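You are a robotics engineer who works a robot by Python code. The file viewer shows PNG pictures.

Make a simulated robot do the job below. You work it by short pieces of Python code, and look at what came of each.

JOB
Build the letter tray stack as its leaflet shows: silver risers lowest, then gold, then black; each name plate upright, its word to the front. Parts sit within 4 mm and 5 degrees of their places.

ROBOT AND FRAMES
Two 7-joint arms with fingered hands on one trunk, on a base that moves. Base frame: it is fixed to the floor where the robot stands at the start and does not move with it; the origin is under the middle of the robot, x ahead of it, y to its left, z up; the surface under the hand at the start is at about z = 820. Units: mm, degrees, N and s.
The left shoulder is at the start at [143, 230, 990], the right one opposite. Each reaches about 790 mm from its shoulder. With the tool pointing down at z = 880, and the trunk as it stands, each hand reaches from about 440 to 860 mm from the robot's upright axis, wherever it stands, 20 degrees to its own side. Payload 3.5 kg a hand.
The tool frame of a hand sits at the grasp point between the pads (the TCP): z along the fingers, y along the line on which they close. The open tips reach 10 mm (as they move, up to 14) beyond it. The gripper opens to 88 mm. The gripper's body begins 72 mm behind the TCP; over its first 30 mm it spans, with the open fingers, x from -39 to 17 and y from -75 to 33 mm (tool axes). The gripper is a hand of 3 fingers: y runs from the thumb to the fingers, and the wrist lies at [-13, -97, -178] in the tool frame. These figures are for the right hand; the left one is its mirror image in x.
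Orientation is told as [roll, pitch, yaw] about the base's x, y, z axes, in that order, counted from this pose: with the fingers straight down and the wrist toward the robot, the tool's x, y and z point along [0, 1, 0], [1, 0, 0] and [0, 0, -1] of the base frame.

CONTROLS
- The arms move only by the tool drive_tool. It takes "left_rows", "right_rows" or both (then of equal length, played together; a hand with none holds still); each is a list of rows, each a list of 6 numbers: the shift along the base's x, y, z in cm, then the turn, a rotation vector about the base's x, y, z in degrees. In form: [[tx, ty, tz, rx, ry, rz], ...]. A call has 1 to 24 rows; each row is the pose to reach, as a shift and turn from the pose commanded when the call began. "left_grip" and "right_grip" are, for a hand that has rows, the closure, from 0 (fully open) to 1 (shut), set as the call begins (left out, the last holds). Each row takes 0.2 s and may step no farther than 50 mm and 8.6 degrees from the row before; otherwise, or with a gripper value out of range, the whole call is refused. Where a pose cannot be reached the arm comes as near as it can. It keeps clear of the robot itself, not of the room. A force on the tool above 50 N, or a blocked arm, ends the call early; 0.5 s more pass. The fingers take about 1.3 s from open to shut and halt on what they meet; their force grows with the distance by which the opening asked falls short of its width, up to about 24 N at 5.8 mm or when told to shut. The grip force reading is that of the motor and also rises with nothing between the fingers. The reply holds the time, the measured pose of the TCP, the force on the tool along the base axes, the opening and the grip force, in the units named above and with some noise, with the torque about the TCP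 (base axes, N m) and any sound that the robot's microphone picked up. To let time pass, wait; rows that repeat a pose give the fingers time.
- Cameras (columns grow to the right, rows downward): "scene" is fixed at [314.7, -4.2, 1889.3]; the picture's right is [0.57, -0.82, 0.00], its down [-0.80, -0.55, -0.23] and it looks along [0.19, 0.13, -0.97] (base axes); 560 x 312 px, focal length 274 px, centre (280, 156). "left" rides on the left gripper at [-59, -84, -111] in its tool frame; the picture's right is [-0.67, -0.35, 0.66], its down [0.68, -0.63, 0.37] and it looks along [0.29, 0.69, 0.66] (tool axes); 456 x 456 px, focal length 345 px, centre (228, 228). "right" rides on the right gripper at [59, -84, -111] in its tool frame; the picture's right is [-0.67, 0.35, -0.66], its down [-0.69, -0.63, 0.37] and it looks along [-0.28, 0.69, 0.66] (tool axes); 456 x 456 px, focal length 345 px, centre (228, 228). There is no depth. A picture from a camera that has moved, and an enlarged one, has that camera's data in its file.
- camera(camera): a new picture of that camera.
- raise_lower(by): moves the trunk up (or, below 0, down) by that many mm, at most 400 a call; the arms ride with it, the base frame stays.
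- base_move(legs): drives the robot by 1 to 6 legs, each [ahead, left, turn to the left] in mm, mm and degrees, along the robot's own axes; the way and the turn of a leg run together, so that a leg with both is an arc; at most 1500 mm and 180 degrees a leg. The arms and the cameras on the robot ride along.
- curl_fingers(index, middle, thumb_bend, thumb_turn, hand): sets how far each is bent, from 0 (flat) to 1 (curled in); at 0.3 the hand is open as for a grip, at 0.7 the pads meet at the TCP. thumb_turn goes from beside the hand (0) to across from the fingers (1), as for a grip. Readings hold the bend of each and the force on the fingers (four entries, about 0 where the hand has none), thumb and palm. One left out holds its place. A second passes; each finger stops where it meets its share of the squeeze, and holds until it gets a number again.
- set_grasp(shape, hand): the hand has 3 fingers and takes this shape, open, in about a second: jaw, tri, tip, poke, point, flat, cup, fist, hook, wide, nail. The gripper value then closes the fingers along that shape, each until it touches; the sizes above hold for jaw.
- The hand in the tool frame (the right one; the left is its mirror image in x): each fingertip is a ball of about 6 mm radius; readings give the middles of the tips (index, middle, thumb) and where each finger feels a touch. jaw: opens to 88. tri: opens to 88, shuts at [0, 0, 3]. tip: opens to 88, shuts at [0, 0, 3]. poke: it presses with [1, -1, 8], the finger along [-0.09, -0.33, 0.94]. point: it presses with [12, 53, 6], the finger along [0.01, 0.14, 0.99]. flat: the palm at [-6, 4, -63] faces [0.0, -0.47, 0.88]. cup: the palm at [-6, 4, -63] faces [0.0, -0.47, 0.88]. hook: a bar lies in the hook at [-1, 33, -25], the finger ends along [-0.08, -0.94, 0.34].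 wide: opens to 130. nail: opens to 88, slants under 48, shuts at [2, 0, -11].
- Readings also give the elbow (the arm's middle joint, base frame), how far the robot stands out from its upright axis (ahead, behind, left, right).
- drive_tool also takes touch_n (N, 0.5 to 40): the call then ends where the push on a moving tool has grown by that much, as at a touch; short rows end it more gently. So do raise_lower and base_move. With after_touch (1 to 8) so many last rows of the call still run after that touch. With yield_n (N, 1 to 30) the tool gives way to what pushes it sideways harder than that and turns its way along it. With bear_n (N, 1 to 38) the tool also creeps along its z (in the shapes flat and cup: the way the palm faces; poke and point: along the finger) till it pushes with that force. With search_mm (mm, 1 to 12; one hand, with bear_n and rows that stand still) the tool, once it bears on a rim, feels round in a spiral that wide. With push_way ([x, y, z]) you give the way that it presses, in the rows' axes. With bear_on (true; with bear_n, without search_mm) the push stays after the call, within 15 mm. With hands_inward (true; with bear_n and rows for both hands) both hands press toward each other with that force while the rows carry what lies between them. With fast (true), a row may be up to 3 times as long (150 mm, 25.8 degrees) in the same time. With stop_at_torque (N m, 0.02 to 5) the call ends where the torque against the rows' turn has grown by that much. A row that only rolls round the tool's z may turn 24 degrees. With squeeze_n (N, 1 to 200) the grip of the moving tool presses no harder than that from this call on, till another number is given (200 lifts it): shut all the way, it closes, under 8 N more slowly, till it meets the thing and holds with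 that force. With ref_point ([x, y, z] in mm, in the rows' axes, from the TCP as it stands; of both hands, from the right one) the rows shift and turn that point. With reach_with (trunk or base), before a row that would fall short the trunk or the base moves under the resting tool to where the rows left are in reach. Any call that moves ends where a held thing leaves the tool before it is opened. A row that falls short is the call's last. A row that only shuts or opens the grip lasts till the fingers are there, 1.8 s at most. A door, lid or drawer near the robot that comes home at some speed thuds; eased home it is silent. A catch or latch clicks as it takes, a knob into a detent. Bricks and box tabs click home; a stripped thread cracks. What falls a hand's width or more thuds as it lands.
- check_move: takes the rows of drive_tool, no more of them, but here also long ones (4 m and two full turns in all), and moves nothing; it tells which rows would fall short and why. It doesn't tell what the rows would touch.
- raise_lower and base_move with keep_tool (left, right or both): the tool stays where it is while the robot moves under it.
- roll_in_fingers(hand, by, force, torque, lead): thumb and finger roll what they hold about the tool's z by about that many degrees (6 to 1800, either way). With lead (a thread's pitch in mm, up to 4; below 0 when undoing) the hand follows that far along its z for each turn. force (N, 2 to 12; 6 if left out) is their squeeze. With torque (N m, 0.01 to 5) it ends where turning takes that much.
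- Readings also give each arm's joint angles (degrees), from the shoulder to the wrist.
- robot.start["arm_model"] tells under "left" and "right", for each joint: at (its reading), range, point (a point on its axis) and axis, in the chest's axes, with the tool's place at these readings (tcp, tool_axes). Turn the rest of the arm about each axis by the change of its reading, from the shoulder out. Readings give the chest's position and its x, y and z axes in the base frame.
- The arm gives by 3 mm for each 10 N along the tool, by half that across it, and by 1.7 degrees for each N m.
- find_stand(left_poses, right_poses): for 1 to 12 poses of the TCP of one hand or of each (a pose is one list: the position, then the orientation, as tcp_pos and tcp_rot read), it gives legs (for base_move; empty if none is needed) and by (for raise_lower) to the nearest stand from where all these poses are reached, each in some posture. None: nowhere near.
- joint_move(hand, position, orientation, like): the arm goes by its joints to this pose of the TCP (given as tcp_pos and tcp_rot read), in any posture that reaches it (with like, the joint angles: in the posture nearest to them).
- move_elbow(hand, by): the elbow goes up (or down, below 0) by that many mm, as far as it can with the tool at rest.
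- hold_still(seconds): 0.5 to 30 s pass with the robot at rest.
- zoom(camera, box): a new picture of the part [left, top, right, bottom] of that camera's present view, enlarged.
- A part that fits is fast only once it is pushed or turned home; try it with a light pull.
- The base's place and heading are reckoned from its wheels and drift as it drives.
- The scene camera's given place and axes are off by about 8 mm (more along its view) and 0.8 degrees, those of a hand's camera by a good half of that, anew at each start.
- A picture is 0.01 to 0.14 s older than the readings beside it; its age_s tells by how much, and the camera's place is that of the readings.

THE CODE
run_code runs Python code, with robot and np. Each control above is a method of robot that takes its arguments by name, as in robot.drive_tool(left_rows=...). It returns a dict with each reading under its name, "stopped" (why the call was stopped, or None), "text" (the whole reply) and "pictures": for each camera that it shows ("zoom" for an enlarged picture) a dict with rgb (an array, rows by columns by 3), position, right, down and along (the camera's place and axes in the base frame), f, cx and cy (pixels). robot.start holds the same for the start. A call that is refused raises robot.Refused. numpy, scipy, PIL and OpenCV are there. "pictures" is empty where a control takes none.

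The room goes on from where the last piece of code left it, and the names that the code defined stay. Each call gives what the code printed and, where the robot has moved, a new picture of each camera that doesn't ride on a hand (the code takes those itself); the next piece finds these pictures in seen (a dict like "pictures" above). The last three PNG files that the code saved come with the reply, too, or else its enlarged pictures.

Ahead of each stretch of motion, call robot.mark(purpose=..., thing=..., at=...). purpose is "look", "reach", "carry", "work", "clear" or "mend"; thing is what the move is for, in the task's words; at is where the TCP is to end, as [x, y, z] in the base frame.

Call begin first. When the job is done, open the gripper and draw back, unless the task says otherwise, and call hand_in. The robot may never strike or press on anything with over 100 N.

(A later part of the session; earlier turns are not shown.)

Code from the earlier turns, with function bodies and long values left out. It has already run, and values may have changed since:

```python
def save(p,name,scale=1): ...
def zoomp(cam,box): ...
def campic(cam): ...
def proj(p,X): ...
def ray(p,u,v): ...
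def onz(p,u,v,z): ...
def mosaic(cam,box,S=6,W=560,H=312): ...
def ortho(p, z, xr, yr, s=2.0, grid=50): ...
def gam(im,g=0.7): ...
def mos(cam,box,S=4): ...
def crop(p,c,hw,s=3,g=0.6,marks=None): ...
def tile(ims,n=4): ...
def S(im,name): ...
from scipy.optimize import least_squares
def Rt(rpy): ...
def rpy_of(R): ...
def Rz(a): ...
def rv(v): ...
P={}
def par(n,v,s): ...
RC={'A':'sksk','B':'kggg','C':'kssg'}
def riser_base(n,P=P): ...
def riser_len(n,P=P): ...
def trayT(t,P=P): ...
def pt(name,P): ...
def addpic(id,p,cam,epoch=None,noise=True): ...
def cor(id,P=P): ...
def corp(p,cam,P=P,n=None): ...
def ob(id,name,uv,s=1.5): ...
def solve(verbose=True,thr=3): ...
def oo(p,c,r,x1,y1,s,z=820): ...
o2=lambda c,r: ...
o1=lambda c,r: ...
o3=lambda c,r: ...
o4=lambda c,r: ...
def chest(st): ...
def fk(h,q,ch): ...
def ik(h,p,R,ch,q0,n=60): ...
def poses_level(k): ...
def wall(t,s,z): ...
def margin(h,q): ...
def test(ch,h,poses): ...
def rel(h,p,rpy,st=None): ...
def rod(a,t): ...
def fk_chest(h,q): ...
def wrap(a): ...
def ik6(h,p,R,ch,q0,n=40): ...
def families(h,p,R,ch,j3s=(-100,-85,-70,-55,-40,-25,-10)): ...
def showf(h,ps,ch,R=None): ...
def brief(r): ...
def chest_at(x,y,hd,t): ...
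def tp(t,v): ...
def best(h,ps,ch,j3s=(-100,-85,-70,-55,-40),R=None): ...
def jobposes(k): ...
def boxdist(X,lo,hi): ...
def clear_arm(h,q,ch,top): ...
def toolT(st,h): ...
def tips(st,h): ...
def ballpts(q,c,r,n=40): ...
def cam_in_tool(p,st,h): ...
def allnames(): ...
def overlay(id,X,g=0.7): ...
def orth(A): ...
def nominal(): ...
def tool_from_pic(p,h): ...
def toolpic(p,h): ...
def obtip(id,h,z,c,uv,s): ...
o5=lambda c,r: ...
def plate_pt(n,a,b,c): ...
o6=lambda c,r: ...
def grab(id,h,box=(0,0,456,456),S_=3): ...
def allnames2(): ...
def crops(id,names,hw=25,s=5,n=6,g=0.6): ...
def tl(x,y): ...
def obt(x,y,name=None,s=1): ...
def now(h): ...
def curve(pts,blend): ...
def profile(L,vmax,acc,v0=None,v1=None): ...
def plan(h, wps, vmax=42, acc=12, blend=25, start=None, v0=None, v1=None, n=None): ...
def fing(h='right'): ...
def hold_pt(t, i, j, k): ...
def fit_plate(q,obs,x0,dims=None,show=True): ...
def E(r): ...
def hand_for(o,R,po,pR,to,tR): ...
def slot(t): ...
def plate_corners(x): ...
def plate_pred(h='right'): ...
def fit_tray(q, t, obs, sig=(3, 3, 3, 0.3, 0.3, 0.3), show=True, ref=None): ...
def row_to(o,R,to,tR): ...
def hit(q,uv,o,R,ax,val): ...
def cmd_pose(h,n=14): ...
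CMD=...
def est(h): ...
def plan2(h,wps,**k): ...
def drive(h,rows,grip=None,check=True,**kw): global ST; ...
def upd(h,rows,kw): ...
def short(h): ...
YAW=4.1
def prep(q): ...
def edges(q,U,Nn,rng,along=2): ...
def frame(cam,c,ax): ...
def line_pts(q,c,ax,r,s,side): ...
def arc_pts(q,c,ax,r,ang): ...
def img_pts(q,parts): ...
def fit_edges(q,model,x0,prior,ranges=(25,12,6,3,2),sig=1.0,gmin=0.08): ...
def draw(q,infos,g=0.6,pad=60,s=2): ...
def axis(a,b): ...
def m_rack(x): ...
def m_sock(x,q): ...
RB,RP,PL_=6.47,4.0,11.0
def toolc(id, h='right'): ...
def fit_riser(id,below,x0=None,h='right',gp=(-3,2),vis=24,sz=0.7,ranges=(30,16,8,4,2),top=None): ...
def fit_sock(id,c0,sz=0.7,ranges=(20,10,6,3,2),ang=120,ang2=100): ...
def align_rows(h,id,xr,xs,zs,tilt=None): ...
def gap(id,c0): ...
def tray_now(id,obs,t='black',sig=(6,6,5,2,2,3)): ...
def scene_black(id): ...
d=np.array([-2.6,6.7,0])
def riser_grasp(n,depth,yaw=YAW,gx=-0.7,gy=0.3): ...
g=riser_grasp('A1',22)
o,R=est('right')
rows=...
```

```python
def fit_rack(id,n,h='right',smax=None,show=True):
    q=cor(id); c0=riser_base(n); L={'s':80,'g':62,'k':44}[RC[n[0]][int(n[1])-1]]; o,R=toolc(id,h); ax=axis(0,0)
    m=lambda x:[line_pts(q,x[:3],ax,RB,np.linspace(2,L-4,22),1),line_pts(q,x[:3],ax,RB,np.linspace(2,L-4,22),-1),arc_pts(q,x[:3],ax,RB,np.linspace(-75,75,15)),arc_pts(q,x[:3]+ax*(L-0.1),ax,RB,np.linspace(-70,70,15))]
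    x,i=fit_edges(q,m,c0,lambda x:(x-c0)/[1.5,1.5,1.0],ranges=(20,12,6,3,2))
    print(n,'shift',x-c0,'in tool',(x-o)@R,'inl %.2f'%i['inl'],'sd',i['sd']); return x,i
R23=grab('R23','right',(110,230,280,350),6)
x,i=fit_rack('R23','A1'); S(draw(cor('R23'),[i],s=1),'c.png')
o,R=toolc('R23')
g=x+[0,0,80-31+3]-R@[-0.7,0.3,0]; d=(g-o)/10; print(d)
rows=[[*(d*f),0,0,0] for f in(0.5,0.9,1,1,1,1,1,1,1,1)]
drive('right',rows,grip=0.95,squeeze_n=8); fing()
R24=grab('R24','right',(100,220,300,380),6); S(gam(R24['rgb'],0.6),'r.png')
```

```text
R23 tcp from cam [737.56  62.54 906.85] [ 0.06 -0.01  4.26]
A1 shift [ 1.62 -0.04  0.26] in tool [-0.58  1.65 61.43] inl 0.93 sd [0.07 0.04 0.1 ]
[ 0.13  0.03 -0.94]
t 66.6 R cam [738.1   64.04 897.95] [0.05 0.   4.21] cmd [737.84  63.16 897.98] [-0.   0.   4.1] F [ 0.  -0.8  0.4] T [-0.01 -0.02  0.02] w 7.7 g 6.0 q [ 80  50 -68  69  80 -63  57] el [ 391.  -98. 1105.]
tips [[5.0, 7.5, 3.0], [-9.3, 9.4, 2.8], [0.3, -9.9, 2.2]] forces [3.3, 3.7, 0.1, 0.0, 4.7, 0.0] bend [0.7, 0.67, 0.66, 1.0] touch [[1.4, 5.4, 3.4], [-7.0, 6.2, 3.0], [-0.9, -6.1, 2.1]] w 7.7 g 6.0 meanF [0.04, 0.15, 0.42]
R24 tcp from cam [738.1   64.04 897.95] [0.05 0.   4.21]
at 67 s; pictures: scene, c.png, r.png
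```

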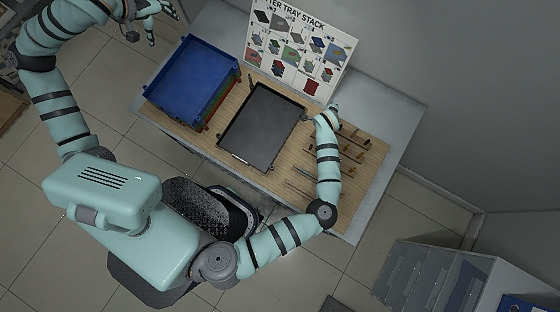

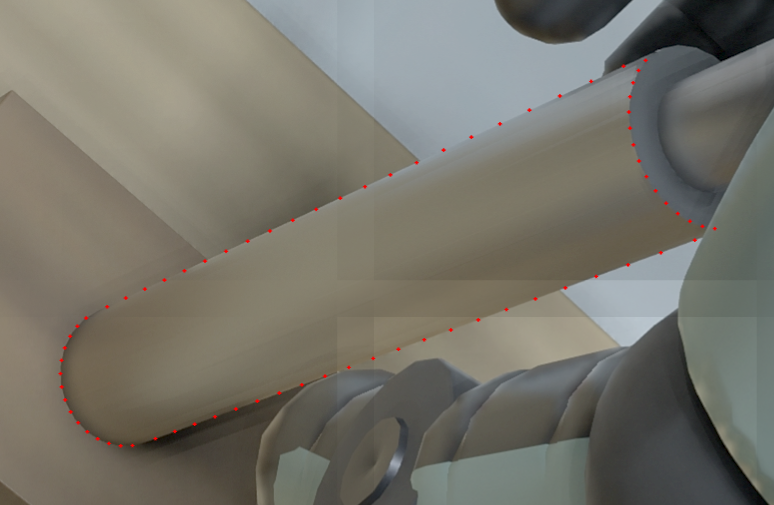

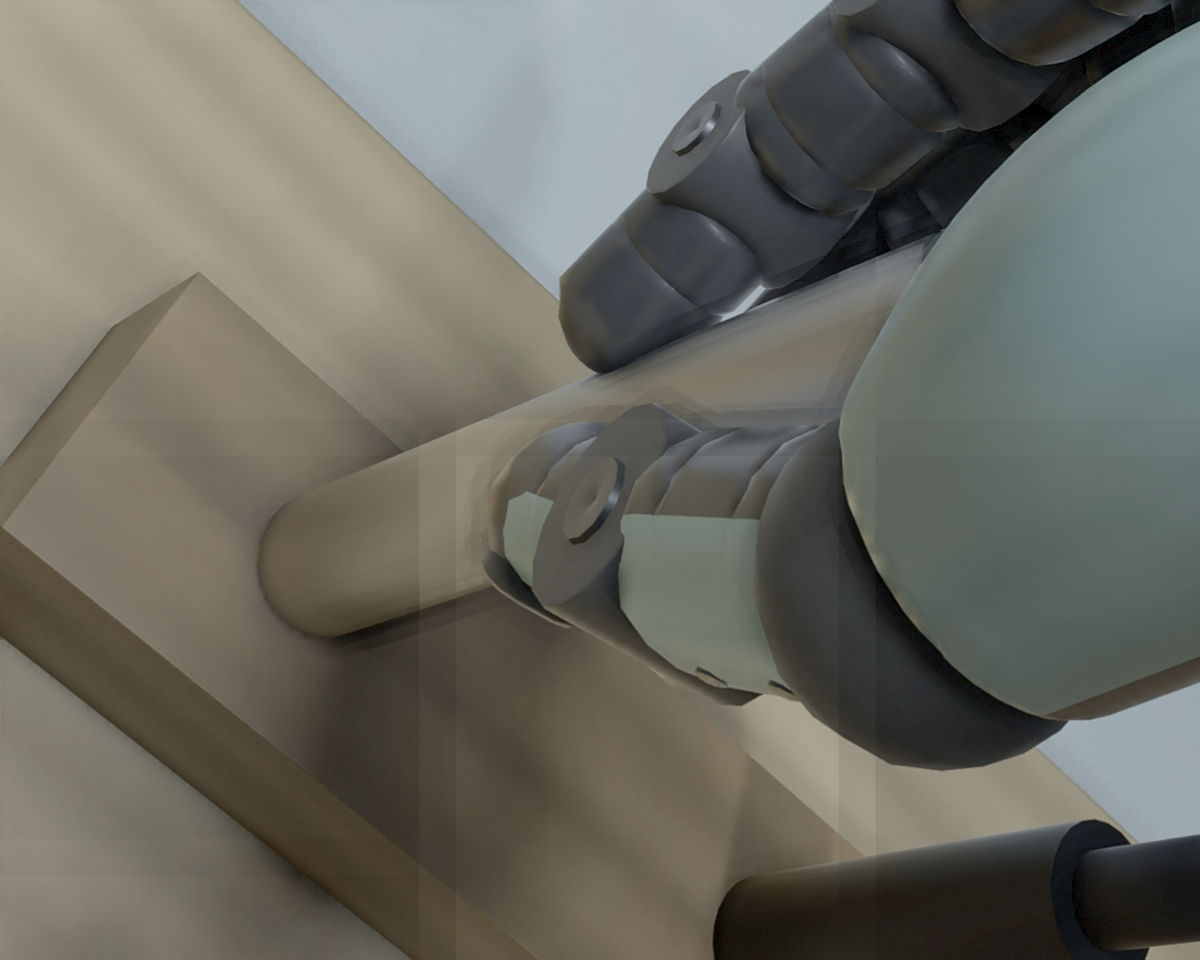

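```python
x,i=fit_rack('R24','A1')
P['black'][0]-=0.5; 
def carry_riser(sk,below,zsafe,yaw=None,bt=(-2.5,0.5),via=None,hover=4,vmax=42):
    o,R=est('right'); Rn=Rt([0,0,YAW if yaw is None else yaw])
    hov=sk+[0,0,16+hover]-Rn@np.array([bt[0],bt[1],below])
    wps=[([o[0],o[1],zsafe],None)]+[(v,None) for v in (via or [])]+[([hov[0],hov[1],max(zsafe,hov[2]+14)],Rn),(hov,None)]
    rows=plan2('right',wps,vmax=vmax,acc=9,blend=[max(min(zsafe-o[2]-22,35),8)]+[40]*len(via or [])+[14],v0=6); print(len(rows))
    drive('right',rows); fing()
def look_riser(id,sk,below,bt=(-2.5,0.5),gp=(-2.5,0.5),box=(90,240,260,390),**k):
    grab(id,'right',box,6); o,R=toolc(id)
    xr,i1=fit_riser(id,below,x0=[*(o+R@[bt[0],bt[1],below]),0,0,11.3],gp=gp,ranges=(40,28,16,8,4,2),**k); xs,i2=fit_sock(id,sk,ranges=(26,14,7,3,2))
    print('tip - hole',xr[:3]-16*axis(*xr[3:5])-xs); S(draw(cor(id),[i1,i2],pad=90),'c.png'); return xr,xs
sk=pt(('sock','black',1,-1),P)
robot.mark(purpose='carry',thing='silver riser',at=(sk+[0,2,52]).tolist())
carry_riser(sk,52.3,955)
xr,xs=look_riser('R25',sk,52.3)
```

```text
A1 shift [1.58 0.17 0.35] in tool [-1.79  1.   52.43] inl 0.34 sd [0.1  0.07 0.17]
8
t 68.5 R cam [703.8  152.41 939.  ] [0.02 0.12 4.23] cmd [704.56 152.96 940.14] [-0.   0.   4.1] F [-0.6  0.2 -0.5] T [-0.02  0.01  0.  ] w 7.2 g 7.6 q [ 87  47 -71  80  80 -76  76] el [ 402.  -75. 1133.]
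tips [[5.0, 7.5, 3.0], [-9.3, 9.4, 2.8], [1.0, -8.5, 1.6]] forces [3.2, 3.9, 0.1, 0.0, 6.2, 0.1] bend [0.7, 0.68, 0.66, 1.0] touch [[2.3, 4.2, 2.3], [-7.0, 5.8, 3.5], [-0.3, -3.7, 1.8]] w 7.2 g 7.6 meanF None
R25 tcp from cam [703.8  152.41 939.  ] [0.02 0.12 4.23]
riser shoulder [704.45 150.94 887.41] tilt(x,y) [ 2.99 -1.97] pin 11.39 | in tool [-1.53  0.64 51.6 ] prior [-0.88 -0.59  1.65] med 0.17 inl 0.92 sd [0.21 0.11 0.42 0.64 0.36]
socket [707.31 150.48 866.36] shift [ 1.28 -0.03 -0.77] med 0.35 inl 0.86 sd [0.2  0.1  0.42]
tip - hole [-3.69  1.02  5.07]
at 69 s; pictures: scene, c.png
```

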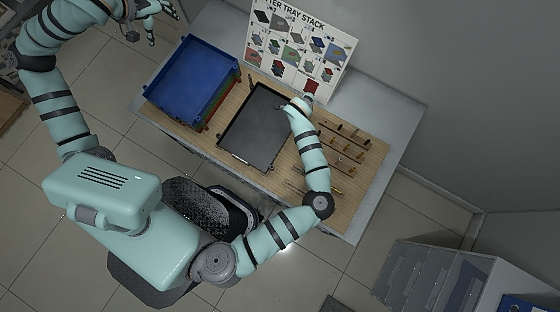

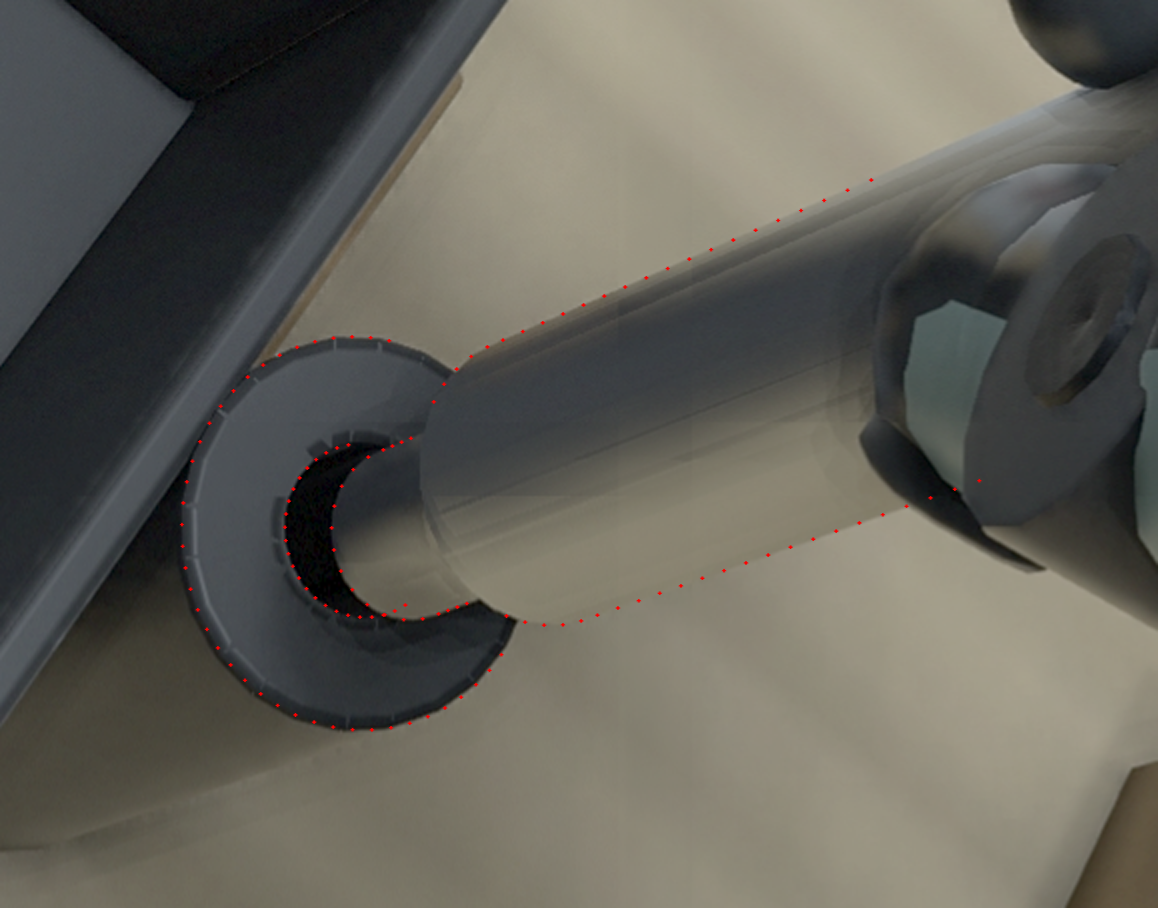

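```python
_fe=fit_edges
def fit_riser(id,below,x0=None,h='right',gp=(-2.5,0.8),vis=24,sz=0.6,sg=0.9,ranges=(30,16,8,4,2)):
    q=cor(id); o,R=toolc(id,h)
    def model(x):
        c=x[:3]; ax=axis(x[3],x[4]); L=max(below-vis,3)
        return [line_pts(q,c,ax,RB,np.linspace(1,max(L-3,2),16),1),line_pts(q,c,ax,RB,np.linspace(1,below-8,24),-1),arc_pts(q,c,ax,RB,np.r_[np.linspace(-85,-50,5),np.linspace(50,85,5)]),
               line_pts(q,c,ax,RP,np.linspace(-x[5]+.5,-8.5,4),1),line_pts(q,c,ax,RP,np.linspace(-x[5]+.5,-8.5,4),-1),arc_pts(q,c-ax*x[5],ax,RP,np.linspace(-80,80,12))]
    def prior(x):
        c=(x[:3]-o)@R; ax=axis(x[3],x[4])@R; g=c+ax*(2.5-c[2])/ax[2]
        return np.r_[(np.linalg.norm(c-g)+2.5-below)/sz,(g[:2]-gp)/sg,x[3:5]/6,(x[5]-11.3)/0.2]
    x,i=fit_edges(q,model,x0,lambda x:2.0*prior(x),ranges=ranges)
    print('riser shoulder',x[:3],'tilt(x,y)',x[3:5],'pin',round(x[5],2),'| in tool',(x[:3]-o)@R,'prior',prior(x)[:3],'med %.2f inl %.2f'%(i['med'],i['inl']))
    return x,i
def fit_sock(id,c0,sz=0.7,ranges=(20,10,6,3,2),ang=120,ang2=85):
    q=cor(id)
    m=lambda x:[arc_pts(q,x[:3],axis(0,0),9.5,np.linspace(-ang,ang,40)),arc_pts(q,x[:3],axis(0,0),4.2,np.linspace(-ang2,ang2,24))]
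    x,i=fit_edges(q,m,c0,lambda x:2*(x[:3]-c0)/[3,3,sz],ranges=ranges)
    print('socket',x,'shift',x-c0,'med %.2f inl %.2f'%(i['med'],i['inl'])); return x,i
xr,i1=fit_riser('R25',52.3,x0=xr,ranges=(8,4,2)); xs,i2=fit_sock('R25',sk)
print('tip - hole',xr[:3]-16*axis(*xr[3:5])-xs); S(draw(cor('R25'),[i1,i2],pad=90,s=1),'c.png')
def insert(id,xr,xs,over=2.0,tilt=None):
    z0=xr[2]-xs[2]
    zs=[(0.6,z0-(z0-17.5)*0.4),(1,17.8),(1,16),(1,13.5),(1,10.5),(1,7),(1,3.5),(1,0.5),(1,-over)]
    rows=align_rows('right',id,xr,xs,zs,tilt); print(rows[1])
    z=CMD['right'][0][2]
    drive('right',rows,touch_n=5); fing(); print('went down',z-CMD['right'][0][2],'of',z0)
insert('R25',xr,xs)
R26=grab('R26','right',(90,240,260,390),5); S(overlay('R26',[sk],0.6),'r.png')
```

```text
riser shoulder [704.48 150.93 886.64] tilt(x,y) [ 1.08 -0.95] pin 11.33 | in tool [-1.55  0.68 52.36] prior [0.13 0.09 0.72] med 0.25 inl 0.83
socket [707.06 150.61 866.89] shift [ 1.03  0.11 -0.25] med 0.33 inl 0.84
tip - hole [-2.88  0.58  3.75]
[0.159, 0.055, -0.2, -0.945, -1.082, 0.0]
t 70.6 R cam [706.02 153.08 918.12] [-0.84 -0.97  4.16] cmd [706.15 153.51 918.34] [-1.02 -1.01  4.11] F [0.  0.3 0.7] T [ 0.    0.02 -0.02] w 7.3 g 7.3 q [ 86  46 -72  80  76 -74  77] el [ 407.  -68. 1118.]
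tips [[5.0, 7.5, 3.0], [-9.3, 9.4, 2.8], [1.0, -8.5, 1.6]] forces [3.2, 4.0, 0.0, 0.1, 6.5, 0.0] bend [0.7, 0.68, 0.66, 1.0] touch [[2.1, 3.9, 2.3], [-7.2, 5.4, 3.2], [0.2, -4.9, 2.3]] w 7.3 g 7.3 meanF None
went down 21.799999999999955 of 19.744774744740994
R26 tcp from cam [706.02 153.08 918.12] [-0.84 -0.97  4.16]
at 71 s; pictures: scene, c.png, r.png
```

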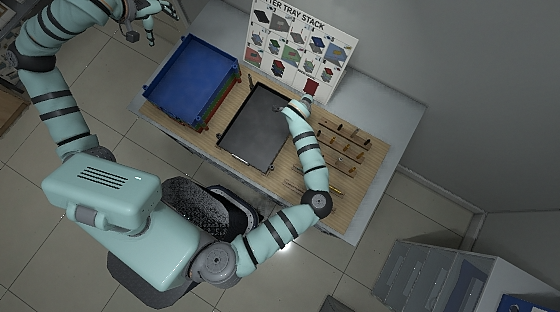

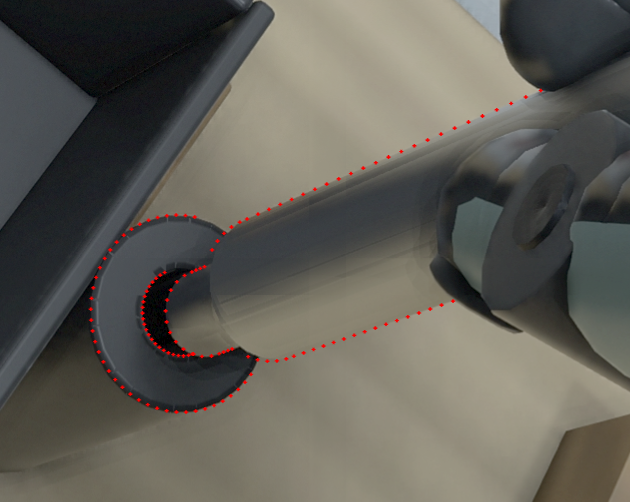

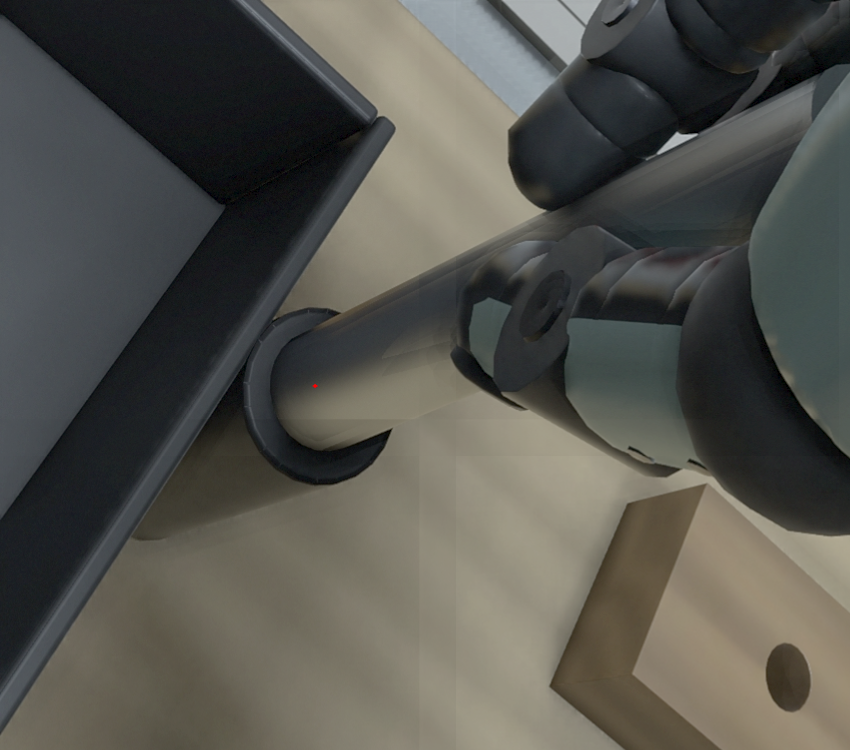

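```python
robot.mark(purpose='work',thing='silver riser',at=[706,153,915])
drive('right',[[0,0,-z/10,0,0,0] for z in (2,4,4.5,4.5)],check=False); fing()
a=zoomp('right',[125,285,195,355])
drive('right',[[0,0,z/10,0,0,0] for z in (3,6,7.5,7.5,7.5)],check=False); fing()
b=zoomp('right',[125,285,195,355])
S(tile([gam(a['rgb'],.5),gam(b['rgb'],.5)],2),'c.png')
```

```text
t 71.4 R cam [705.7  154.5  916.98] [-0.95 -1.13  4.22] cmd [706.15 153.51 913.84] [-1.02 -1.01  4.11] F [-0.4 -0.2  6.9] T [-0.01 -0.02 -0.01] w 7.5 g 7.6 q [ 86  45 -72  79  76 -73  77] el [ 407.  -75. 1122.]
tips [[5.0, 7.5, 3.0], [-10.4, 7.8, 3.3], [0.3, -8.7, 2.3]] forces [3.6, 6.1, 0.0, 0.0, 7.9, 0.0] bend [0.7, 0.68, 0.66, 1.0] touch [[1.7, 4.8, 2.3], [-7.0, 6.2, 2.9], [-0.9, -5.1, 2.1]] w 7.5 g 7.6 meanF None
t 72.5 R cam [705.68 155.52 919.25] [-0.84 -0.92  4.31] cmd [706.15 153.51 921.34] [-1.02 -1.01  4.11] F [ 1.1 -0.1  0.5] T [0.03 0.   0.02] w 7.2 g 7.8 q [ 86  46 -72  80  76 -74  77] el [ 405.  -72. 1125.]
tips [[5.0, 7.5, 3.0], [-10.1, 8.7, 2.6], [0.3, -8.7, 2.3]] forces [3.6, 5.5, 0.1, 0.0, 6.4, 0.1] bend [0.7, 0.67, 0.66, 1.0] touch [[1.7, 5.3, 2.6], [-6.8, 5.5, 2.8], [-1.5, -5.6, 1.5]] w 7.2 g 7.8 meanF [-0.07, 0.16, -0.31]
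at 73 s; pictures: scene, c.png
```

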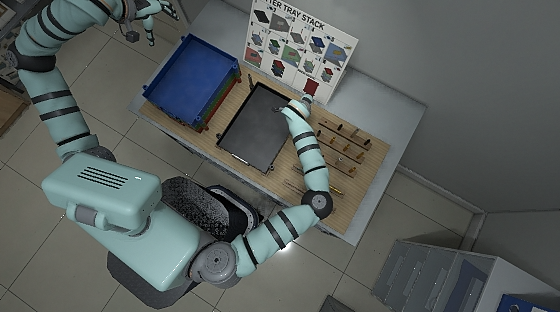

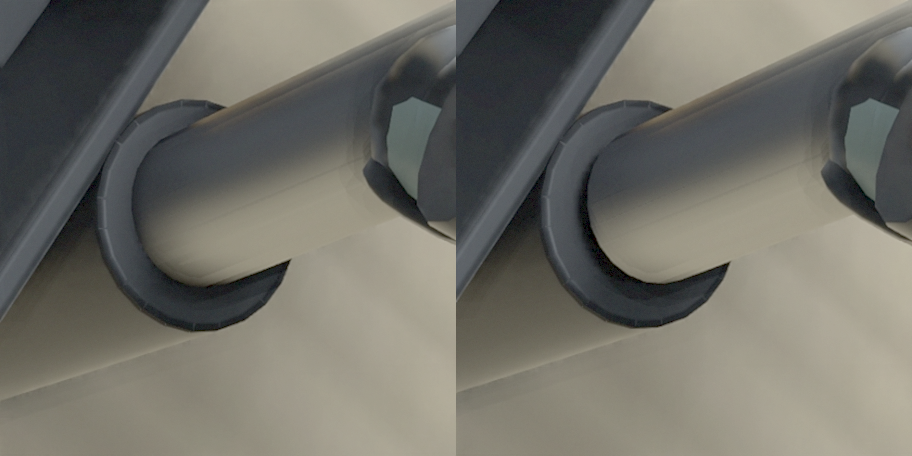

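```python
def release(thing,dz=0.0,grip=0.62):
    o,R=est('right'); robot.mark(purpose='clear',thing=thing,at=(o+[0,0,60]).tolist())
    drive('right',[[0,0,dz/10,0,0,0]]*2+[[0,0,dz/10+0.01,0,0,0]],grip=grip,check=False); fing()
def goto_riser(id,n,depth,zsafe,thing,via=None,first=None):
    g=riser_grasp(n,depth-3,gx=-0.3,gy=0.3)+[1.0,0,0]; o,R=est('right')
    robot.mark(purpose='reach',thing=thing,at=riser_grasp(n,depth).tolist())
    ztop=riser_base(n)[2]+riser_len(n)+16+16
    wps=[([o[0],o[1],zsafe],None)]+[(v,None) for v in (via or [])]+[([g[0],g[1],max(ztop+14,min(zsafe,ztop+45))],[0,0,YAW]),(g,None)]
    rows=plan2('right',wps,vmax=44,acc=10,blend=[18]+[40]*len(via or [])+[20]); print(len(rows))
    drive('right',rows)
    grab(id,'right',(100,215,300,360),6); x,i=fit_rack(id,n); S(draw(cor(id),[i],s=1,pad=120),'c.png'); return x
def grip_riser(id,n,x,depth,gx=-0.3):
    o,R=toolc(id); L={'s':80,'g':62,'k':44}[RC[n[0]][int(n[1])-1]]
    g=x+[0,0,L-depth+3]-R@[gx,0.3,0]; d=(g-o)/10; print('d',d*10)
    drive('right',[[*(d*f),0,0,0] for f in(0.6,1,1,1,1,1,1,1,1)],grip=0.95,squeeze_n=8,check=False); fing()
    return L-depth+3
release('silver riser',-3)
x=goto_riser('R27','A3',31,990,'silver riser')
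```

```text
t 73.6 R cam [705.93 152.94 917.75] [-0.92 -0.93  4.23] cmd [706.15 153.51 918.44] [-1.02 -1.01  4.11] F [0.3 0.5 0.7] T [ 0.02 -0.04  0.01] w 25.8 g 0.1 q [ 86  46 -72  80  76 -74  77] el [ 405.  -72. 1118.]
tips [[4.9, 18.6, 3.0], [-10.1, 19.9, 2.5], [-0.2, -20.5, 2.0]] forces [0.0, 0.0, 0.0, 0.0, 0.0, 0.0] bend [0.58, 0.57, 0.58, 1.0] touch None w 25.8 g 0.1 meanF None
13
t 76.8 R cam [747.84 -58.41 901.53] [ 0.15 -0.4   4.53] cmd [746.14 -56.93 901.41] [-0.   0.   4.1] F [ 1.2 -0.4 -1.2] T [ 0.02 -0.01  0.03] w 33.8 g 0.1 q [ 75  57 -61  60  90 -59  33] el [ 364. -137. 1102.]
R27 tcp from cam [747.84 -58.41 901.53] [ 0.15 -0.4   4.53]
A3 shift [ 2.79 -0.42 -1.33] in tool [ 0.53  0.86 57.71] inl 0.72 sd [0.12 0.06 0.17]
at 77 s; pictures: scene, c.png
```

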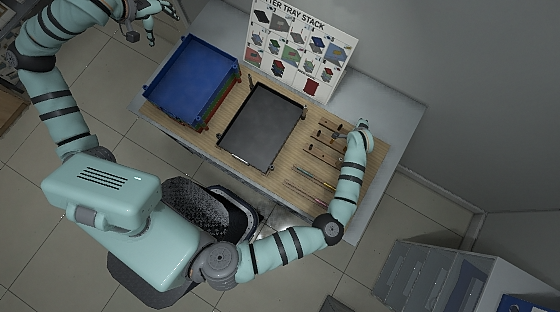

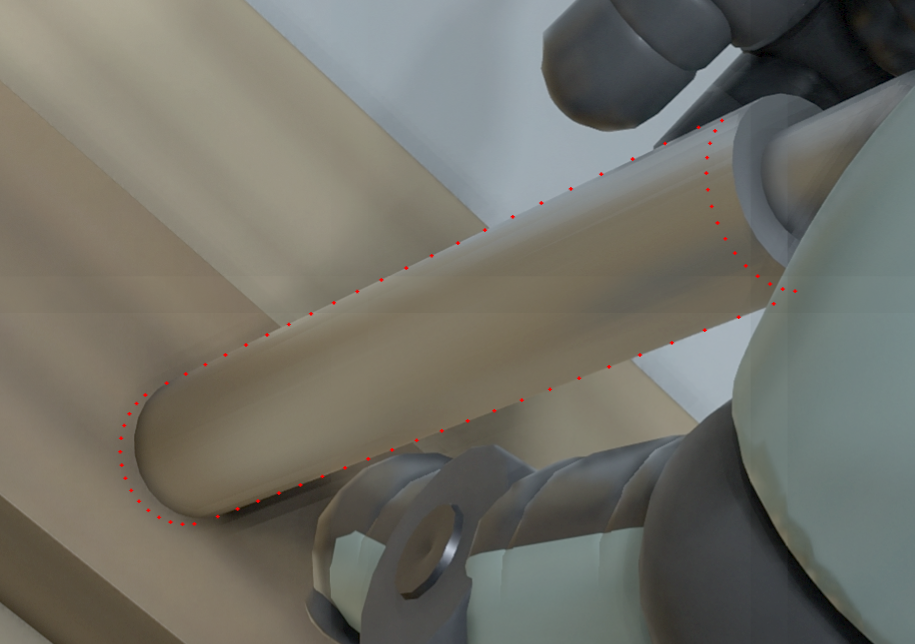

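```python
def fit_rack(id,n,h='right'):
    q=cor(id); c0=riser_base(n); L={'s':80,'g':62,'k':44}[RC[n[0]][int(n[1])-1]]; o,R=toolc(id,h); ax=axis(0,0)
    m=lambda x:[line_pts(q,x[:3],ax,RB,np.linspace(2,L-4,22),1),line_pts(q,x[:3],ax,RB,np.linspace(2,L-4,22),-1),arc_pts(q,x[:3],ax,RB,np.linspace(-75,75,15)),arc_pts(q,x[:3]+ax*(L-0.1),ax,RB,np.linspace(-70,30,15))]
    res=[fit_edges(q,m,c0+[1,0,dz],lambda x:(x-c0)/[2,2,1.5],ranges=(30,18,10,6,3,2)) for dz in(-2,0,2,4)]
    x,i=max(res,key=lambda r:r[1]['inl'])
    print(n,'shift',x-c0,'in tool',(x-o)@R,'inl %.2f'%i['inl']); return x,i
x,i=fit_rack('R27','A3'); S(draw(cor('R27'),[i],s=1,pad=120),'c.png')
assert i['inl']>0.8
below=grip_riser('R27','A3',x,31)
```

```text
A3 shift [ 2.92 -0.5   1.  ] in tool [ 0.45  1.   55.37] inl 0.96
d [ 1.01  0.98 -3.36]
t 78.7 R cam [748.57 -57.23 899.16] [ 0.18 -0.37  4.3 ] cmd [747.14 -55.95 898.04] [-0.   0.   4.1] F [-0.1  0.9 -0.6] T [-0.04 -0.03 -0.01] w 9.2 g 5.9 q [ 75  57 -61  59  90 -58  32] el [ 364. -134. 1100.]
tips [[3.9, 9.2, 2.3], [-9.2, 8.2, 2.6], [-0.1, -9.2, 2.1]] forces [2.6, 1.4, 0.0, 0.0, 3.7, 0.1] bend [0.67, 0.68, 0.65, 1.0] touch [[2.9, 5.7, 2.2], [-5.8, 5.5, 2.8], [-0.9, -6.0, 2.1]] w 9.2 g 5.9 meanF [0.24, 0.07, 0.08]
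at 79 s; pictures: scene, c.png
```

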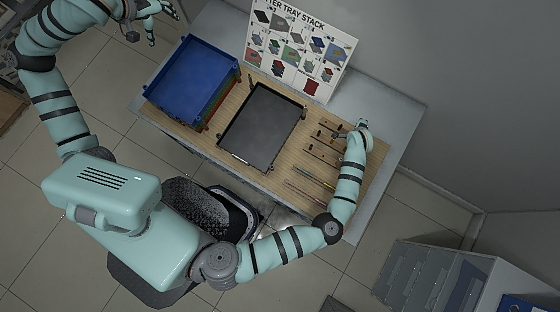

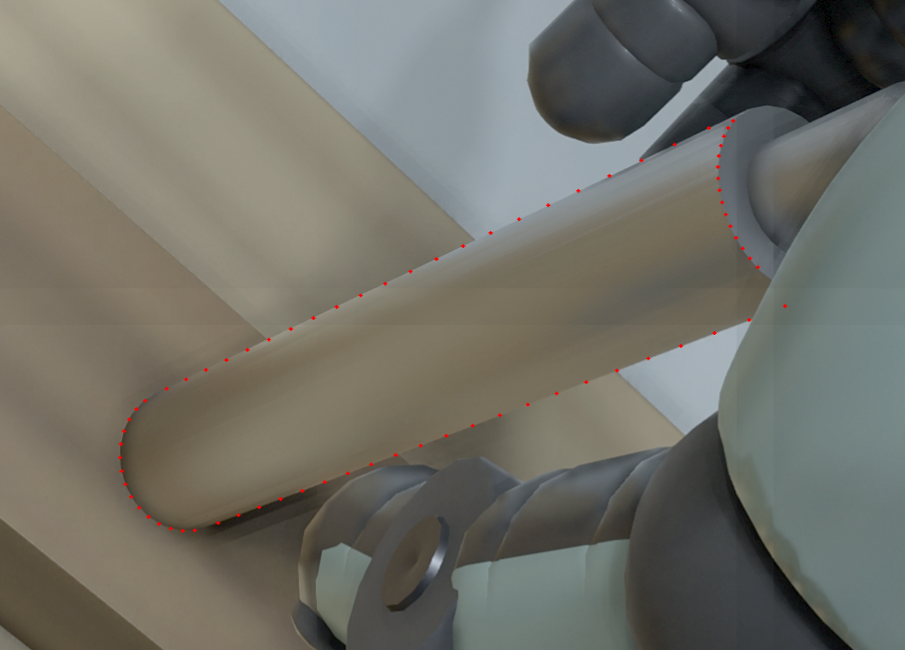

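```python
def look_riser(id,sk,below,bt=(-1.5,0.7),gp=(-1.8,0.8),box=(90,240,260,390),**k):
    grab(id,'right',box,6); o,R=toolc(id); q=cor(id)
    import io,contextlib
    res=[]
    for dx_,dy_ in((0,0),(2,0),(-2,0),(0,2),(0,-2)):
        with contextlib.redirect_stdout(io.StringIO()) as f:
            res.append(fit_riser(id,below,x0=[*(o+R@[bt[0]+dx_,bt[1]+dy_,below]),0,0,11.3],gp=gp,ranges=(30,16,8,4,2),**k)+(f.getvalue(),))
    xr,i1,txt=max(res,key=lambda r:r[1]['inl']); print(txt,end='')
    res=[]
    for d in([0,0,0],[1.5,0,0],[-1.5,0,0],[0,1.5,0],[0,-1.5,0]):
        m=lambda x:[arc_pts(q,x[:3],axis(0,0),9.5,np.linspace(-120,120,40)),arc_pts(q,x[:3],axis(0,0),4.2,np.linspace(-85,85,24))]
        res.append(fit_edges(q,m,sk+d,lambda x:2*(x[:3]-sk)/[3,3,0.9],ranges=(18,10,6,3,2)))
    xs,i2=max(res,key=lambda r:r[1]['inl']); print('socket',xs,'shift',xs-sk,'inl %.2f'%i2['inl'])
    print('tip - hole',xr[:3]-16*axis(*xr[3:5])-xs); S(draw(q,[i1,i2],pad=90,s=1),'c.png'); return xr,xs
sk=pt(('sock','black',-1,1),P)
robot.mark(purpose='carry',thing='silver riser',at=(sk+[0,2,52]).tolist())
carry_riser(sk+[0.5,0,0],below,1004,bt=(-1.5,0.5))
xr,xs=look_riser('R28',sk,below)
```

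```text
21
t 83.9 R cam [438.07 381.17 939.94] [0.18 0.05 4.19] cmd [438.01 381.92 939.83] [-0.   0.   4.1] F [ 0.  -0.2 -0.6] T [ 0.01 -0.01  0.02] w 8.4 g 5.9 q [ 110   20  -87  111   94 -106  149] el [ 417.   97. 1201.]
tips [[3.9, 9.2, 2.3], [-9.4, 6.9, 1.7], [1.3, -9.6, 2.4]] forces [3.7, 2.6, 0.0, 0.0, 4.5, 0.0] bend [0.68, 0.7, 0.66, 1.0] touch [[3.2, 6.4, 2.8], [-6.2, 5.0, 1.7], [0.5, -6.2, 2.0]] w 8.4 g 5.9 meanF None
R28 tcp from cam [438.07 381.17 939.94] [0.18 0.05 4.19]
riser shoulder [437.83 379.4  887.99] tilt(x,y) [2.34 1.47] pin 11.36 | in tool [-1.92 -0.32 51.94] prior [0.   1.29 1.05] med 0.11 inl 0.91
socket [438.8  379.51 866.76] shift [-0.13 -0.94 -0.37] inl 0.86
tip - hole [-1.62 -0.52  5.25]
at 84 s; pictures: scene, c.png
```

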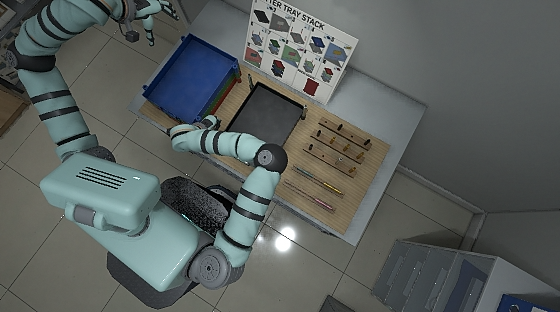

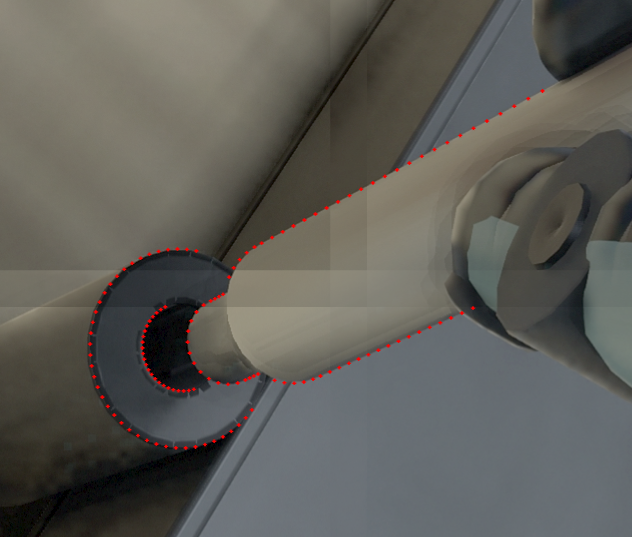

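```python
insert('R28',xr,xs,over=3.5)
b=zoomp('right',[115,270,215,370]); S(gam(b['rgb'],.5),'c.png')
```

```text
[-0.116, -0.122, -0.343, 1.473, -2.34, 0.0]
t 86.5 R cam [435.75 380.68 918.81] [ 1.3  -2.01  4.17] cmd [436.73 380.87 919.18] [ 1.3  -2.44  4.07] F [ 0.2  0.2 -0.5] T [-0.01 -0.02 -0.02] w 6.9 g 7.9 q [ 108   19  -90  113   88 -106  152] el [ 424.   97. 1183.]
  STOP: stopped in row 9 (right hand): the force on the tool changed by as much as was asked; the commanded pose now lies on the row's line, as far along as the tool got
tips [[4.5, 8.2, 3.1], [-10.1, 7.0, 2.2], [-0.3, -10.1, 2.1]] forces [4.3, 2.6, 0.0, 0.1, 6.2, 0.1] bend [0.69, 0.7, 0.67, 1.0] touch [[2.7, 4.3, 2.8], [-6.0, 5.2, 2.4], [0.4, -4.9, 3.0]] w 6.9 g 7.9 meanF None
went down 20.655812447123367 of 21.22741814043775
at 86 s; pictures: scene, c.png
```

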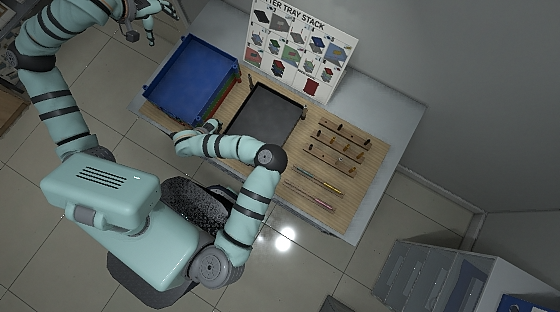

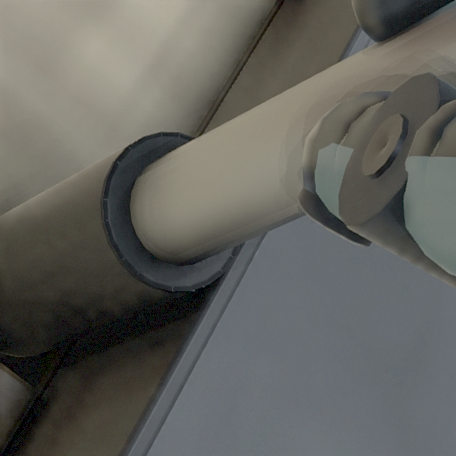

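```python
release('silver riser',-0.5)
x=goto_riser('R29','C3',31,992,'silver riser')
```

```text
t 88.5 R cam [435.88 379.74 918.19] [ 1.36 -2.1   4.12] cmd [436.73 380.87 918.78] [ 1.3  -2.44  4.07] F [-0.5 -1.1  1.7] T [-0.01  0.02 -0.02] w 31.6 g 0.0 q [ 108   19  -90  113   88 -106  153] el [ 420.   94. 1185.]
tips [[6.2, 21.9, 2.6], [-9.0, 22.7, 2.8], [0.5, -23.3, 3.3]] forces [0.0, 0.0, 0.0, 0.0, 0.0, 0.0] bend [0.55, 0.55, 0.56, 1.0] touch None w 31.6 g 0.0 meanF None
19
t 93.1 R cam [617.32 -66.35 899.8 ] [-0.03 -0.11  4.31] cmd [616.95 -66.24 901.41] [-0.   0.   4.1] F [ 1.2 -0.2  0.9] T [ 0.02 -0.05  0.04] w 31.6 g 0.0 q [ 70  82 -72 100  79 -52  57] el [ 274. -216. 1152.]
R29 tcp from cam [617.32 -66.35 899.8 ] [-0.03 -0.11  4.31]
C3 shift [0.39 0.12 0.54] in tool [-0.04  0.03 54.09] inl 0.89
at 93 s; pictures: scene, c.png
```

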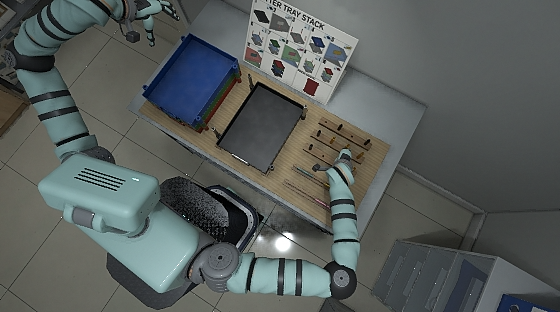

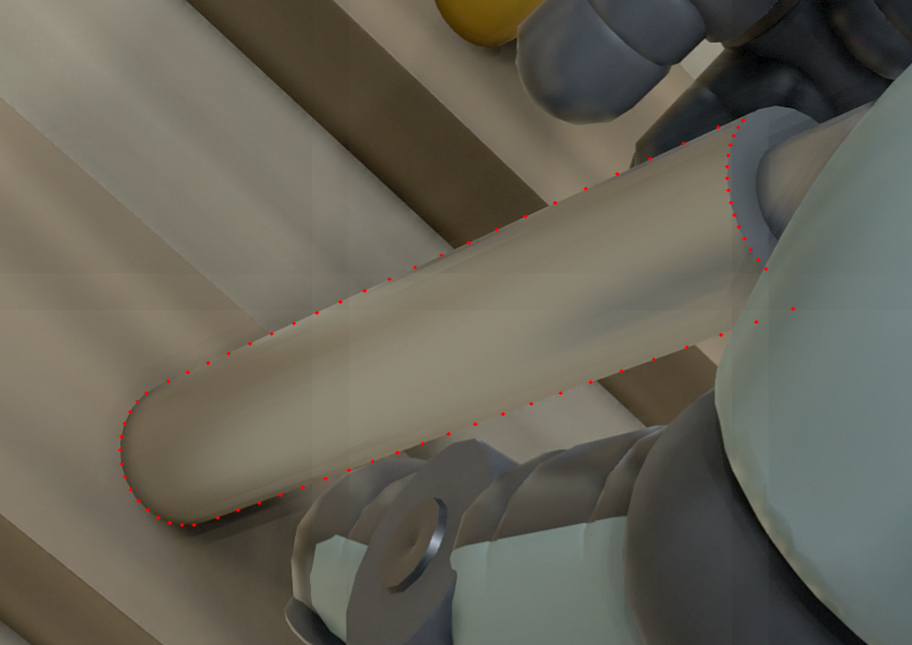

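```python
below=grip_riser('R29','C3',x,31)
sk=pt(('sock','black',-1,-1),P)
robot.mark(purpose='carry',thing='silver riser',at=(sk+[0,2,52]).tolist())
carry_riser(sk+[0.5,0,0],below,956,bt=(-1.5,0.3))
xr,xs=look_riser('R30',sk,below)
```

```text
d [-0.18  0.22 -2.09]
t 95.0 R cam [617.42 -65.25 898.93] [-0.01 -0.14  4.35] cmd [616.77 -66.02 899.32] [-0.   0.   4.1] F [-0.8  0.7  0.2] T [-0.05 -0.02 -0.01] w 10.1 g 6.0 q [ 70  82 -72 101  79 -52  58] el [ 274. -216. 1152.]
tips [[5.5, 9.9, 3.4], [-9.4, 9.8, 2.5], [-0.9, -8.8, 2.1]] forces [2.8, 1.3, 0.0, 0.0, 4.0, 0.0] bend [0.67, 0.67, 0.66, 1.0] touch [[3.2, 6.6, 3.2], [-6.6, 6.7, 3.0], [-0.8, -4.5, 1.9]] w 10.1 g 6.0 meanF [-0.01, -0.1, 0.06]
12
t 97.7 R cam [457.22 133.3  939.32] [ 0.15 -0.05  4.25] cmd [456.24 133.88 939.84] [-0.   0.   4.1] F [ 0.1 -0.1  0.1] T [0.01 0.01 0.01] w 6.3 g 5.6 q [ 86  70 -77 143  79 -97 123] el [ 334. -169. 1171.]
tips [[5.1, 8.9, 2.9], [-10.6, 10.0, 4.0], [-0.9, -8.8, 2.1]] forces [3.4, 1.8, 0.0, 0.0, 4.3, 0.1] bend [0.67, 0.66, 0.67, 1.0] touch [[3.0, 5.7, 2.7], [-6.0, 6.4, 2.9], [-0.6, -4.6, 2.9]] w 6.3 g 5.6 meanF None
R30 tcp from cam [457.22 133.3  939.32] [ 0.15 -0.05  4.25]
riser shoulder [459.41 132.13 887.45] tilt(x,y) [-0.96  0.54] pin 11.28 | in tool [-1.46  2.05 51.86] prior [-0.21  1.1   0.56] med 0.24 inl 0.67
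socket [458.14 131.19 866.83] shift [ 1.19 -1.21 -0.31] inl 0.81
tip - hole [1.54 0.79 4.63]
at 98 s; pictures: scene, c.png
```

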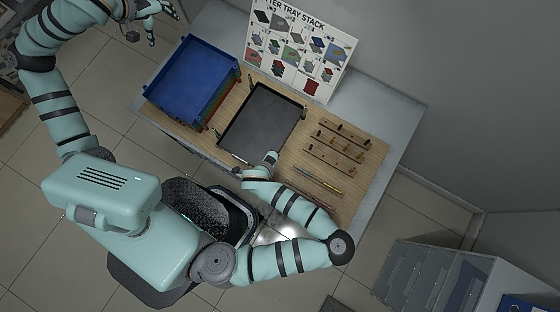

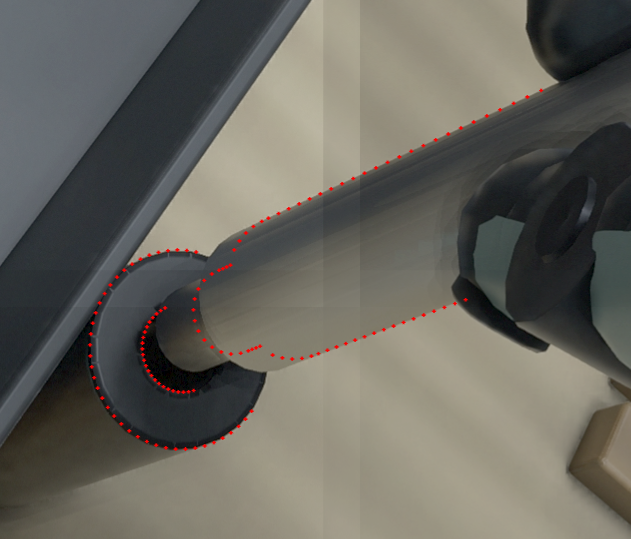

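```python
import io,contextlib
def look_riser(id,sk,below,bt=(-1.5,0.7),gp=(-1.8,0.8),box=(90,240,260,390),new=True,**k):
    if new: grab(id,'right',box,6)
    o,R=toolc(id); q=cor(id); res=[]
    for a in(-5,-2.5,0,2.5,5):
      for b in(-1.5,1.5):
        d=a*np.array([-0.57,0.82])+b*np.array([0.82,0.57]); dw=R@[d[0],d[1],0]
        with contextlib.redirect_stdout(io.StringIO()) as f:
            res.append(fit_riser(id,below,x0=[*(o+R@[bt[0]+d[0],bt[1]+d[1],below]),-np.degrees(dw[0]/below),-np.degrees(dw[1]/below),11.3],gp=gp,ranges=(24,14,8,4,2),**k)+(f.getvalue(),))
    xr,i1,txt=max(res,key=lambda r:r[1]['inl']); print(txt,end='')
    res=[]
    for d in([0,0,0],[1.5,0,0],[-1.5,0,0],[0,1.5,0],[0,-1.5,0]):
        m=lambda x:[arc_pts(q,x[:3],axis(0,0),9.5,np.linspace(-120,120,40)),arc_pts(q,x[:3],axis(0,0),4.2,np.linspace(-85,85,24))]
        res.append(fit_edges(q,m,sk+d,lambda x:2*(x[:3]-sk)/[3,3,0.9],ranges=(18,10,6,3,2)))
    xs,i2=max(res,key=lambda r:r[1]['inl']); print('socket',xs,'shift',xs-sk,'inl %.2f'%i2['inl'])
    print('tip - hole',xr[:3]-16*axis(*xr[3:5])-xs); S(draw(q,[i1,i2],pad=90,s=1),'c.png'); return xr,xs
xr,xs=look_riser('R30',sk,below,new=False)
```

```text
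riser shoulder [459.18 132.25 887.42] tilt(x,y) [-0.61  0.37] pin 11.29 | in tool [-1.33  1.84 51.9 ] prior [-0.17  1.05  0.64] med 0.20 inl 0.73
socket [458.14 131.19 866.83] shift [ 1.19 -1.21 -0.31] inl 0.81
tip - hole [1.22 0.96 4.6 ]
at 98 s; pictures: c.png
```

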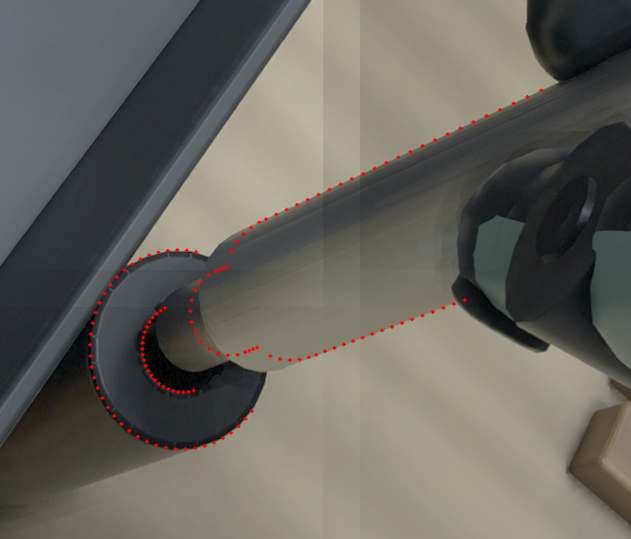

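```python
o,R=toolc('R30'); infos=[]
for b0,bt in((57,(-1.5,1.5)),(55,(-0.5,0.3)),(52,(0.8,-1.5))):
    dw=R@[bt[0]+1.5,bt[1]-1,0]
    xr_,i1=fit_riser('R30',b0,x0=[*(o+R@[bt[0],bt[1],b0]),-np.degrees(dw[0]/b0),-np.degrees(dw[1]/b0),11.3],gp=(-1.8,0.8),sz=8,sg=1.5,ranges=(12,8,4,2)); infos.append(i1)
    print(xr_[:3]-16*axis(*xr_[3:5])-xs)
S(tile([draw(cor('R30'),[i],pad=60,s=1) for i in infos],3),'c.png')
```

```text
riser shoulder [458.21 132.69 883.13] tilt(x,y) [ 1.8  -0.73] pin 11.33 | in tool [-0.83  0.89 56.18] prior [-0.1   0.2   1.18] med 0.19 inl 0.87
[-0.43  1.71  0.32]
riser shoulder [458.11 132.74 883.39] tilt(x,y) [ 1.93 -0.79] pin 11.33 | in tool [-0.77  0.8  55.92] prior [0.12 0.2  1.19] med 0.23 inl 0.86
[-0.57  1.77  0.58]
riser shoulder [458.06 132.76 883.57] tilt(x,y) [ 2.15 -0.89] pin 11.34 | in tool [-0.74  0.76 55.75] prior [0.47 0.15 1.29] med 0.20 inl 0.87
[-0.67  1.82  0.75]
at 98 s; pictures: c.png
```

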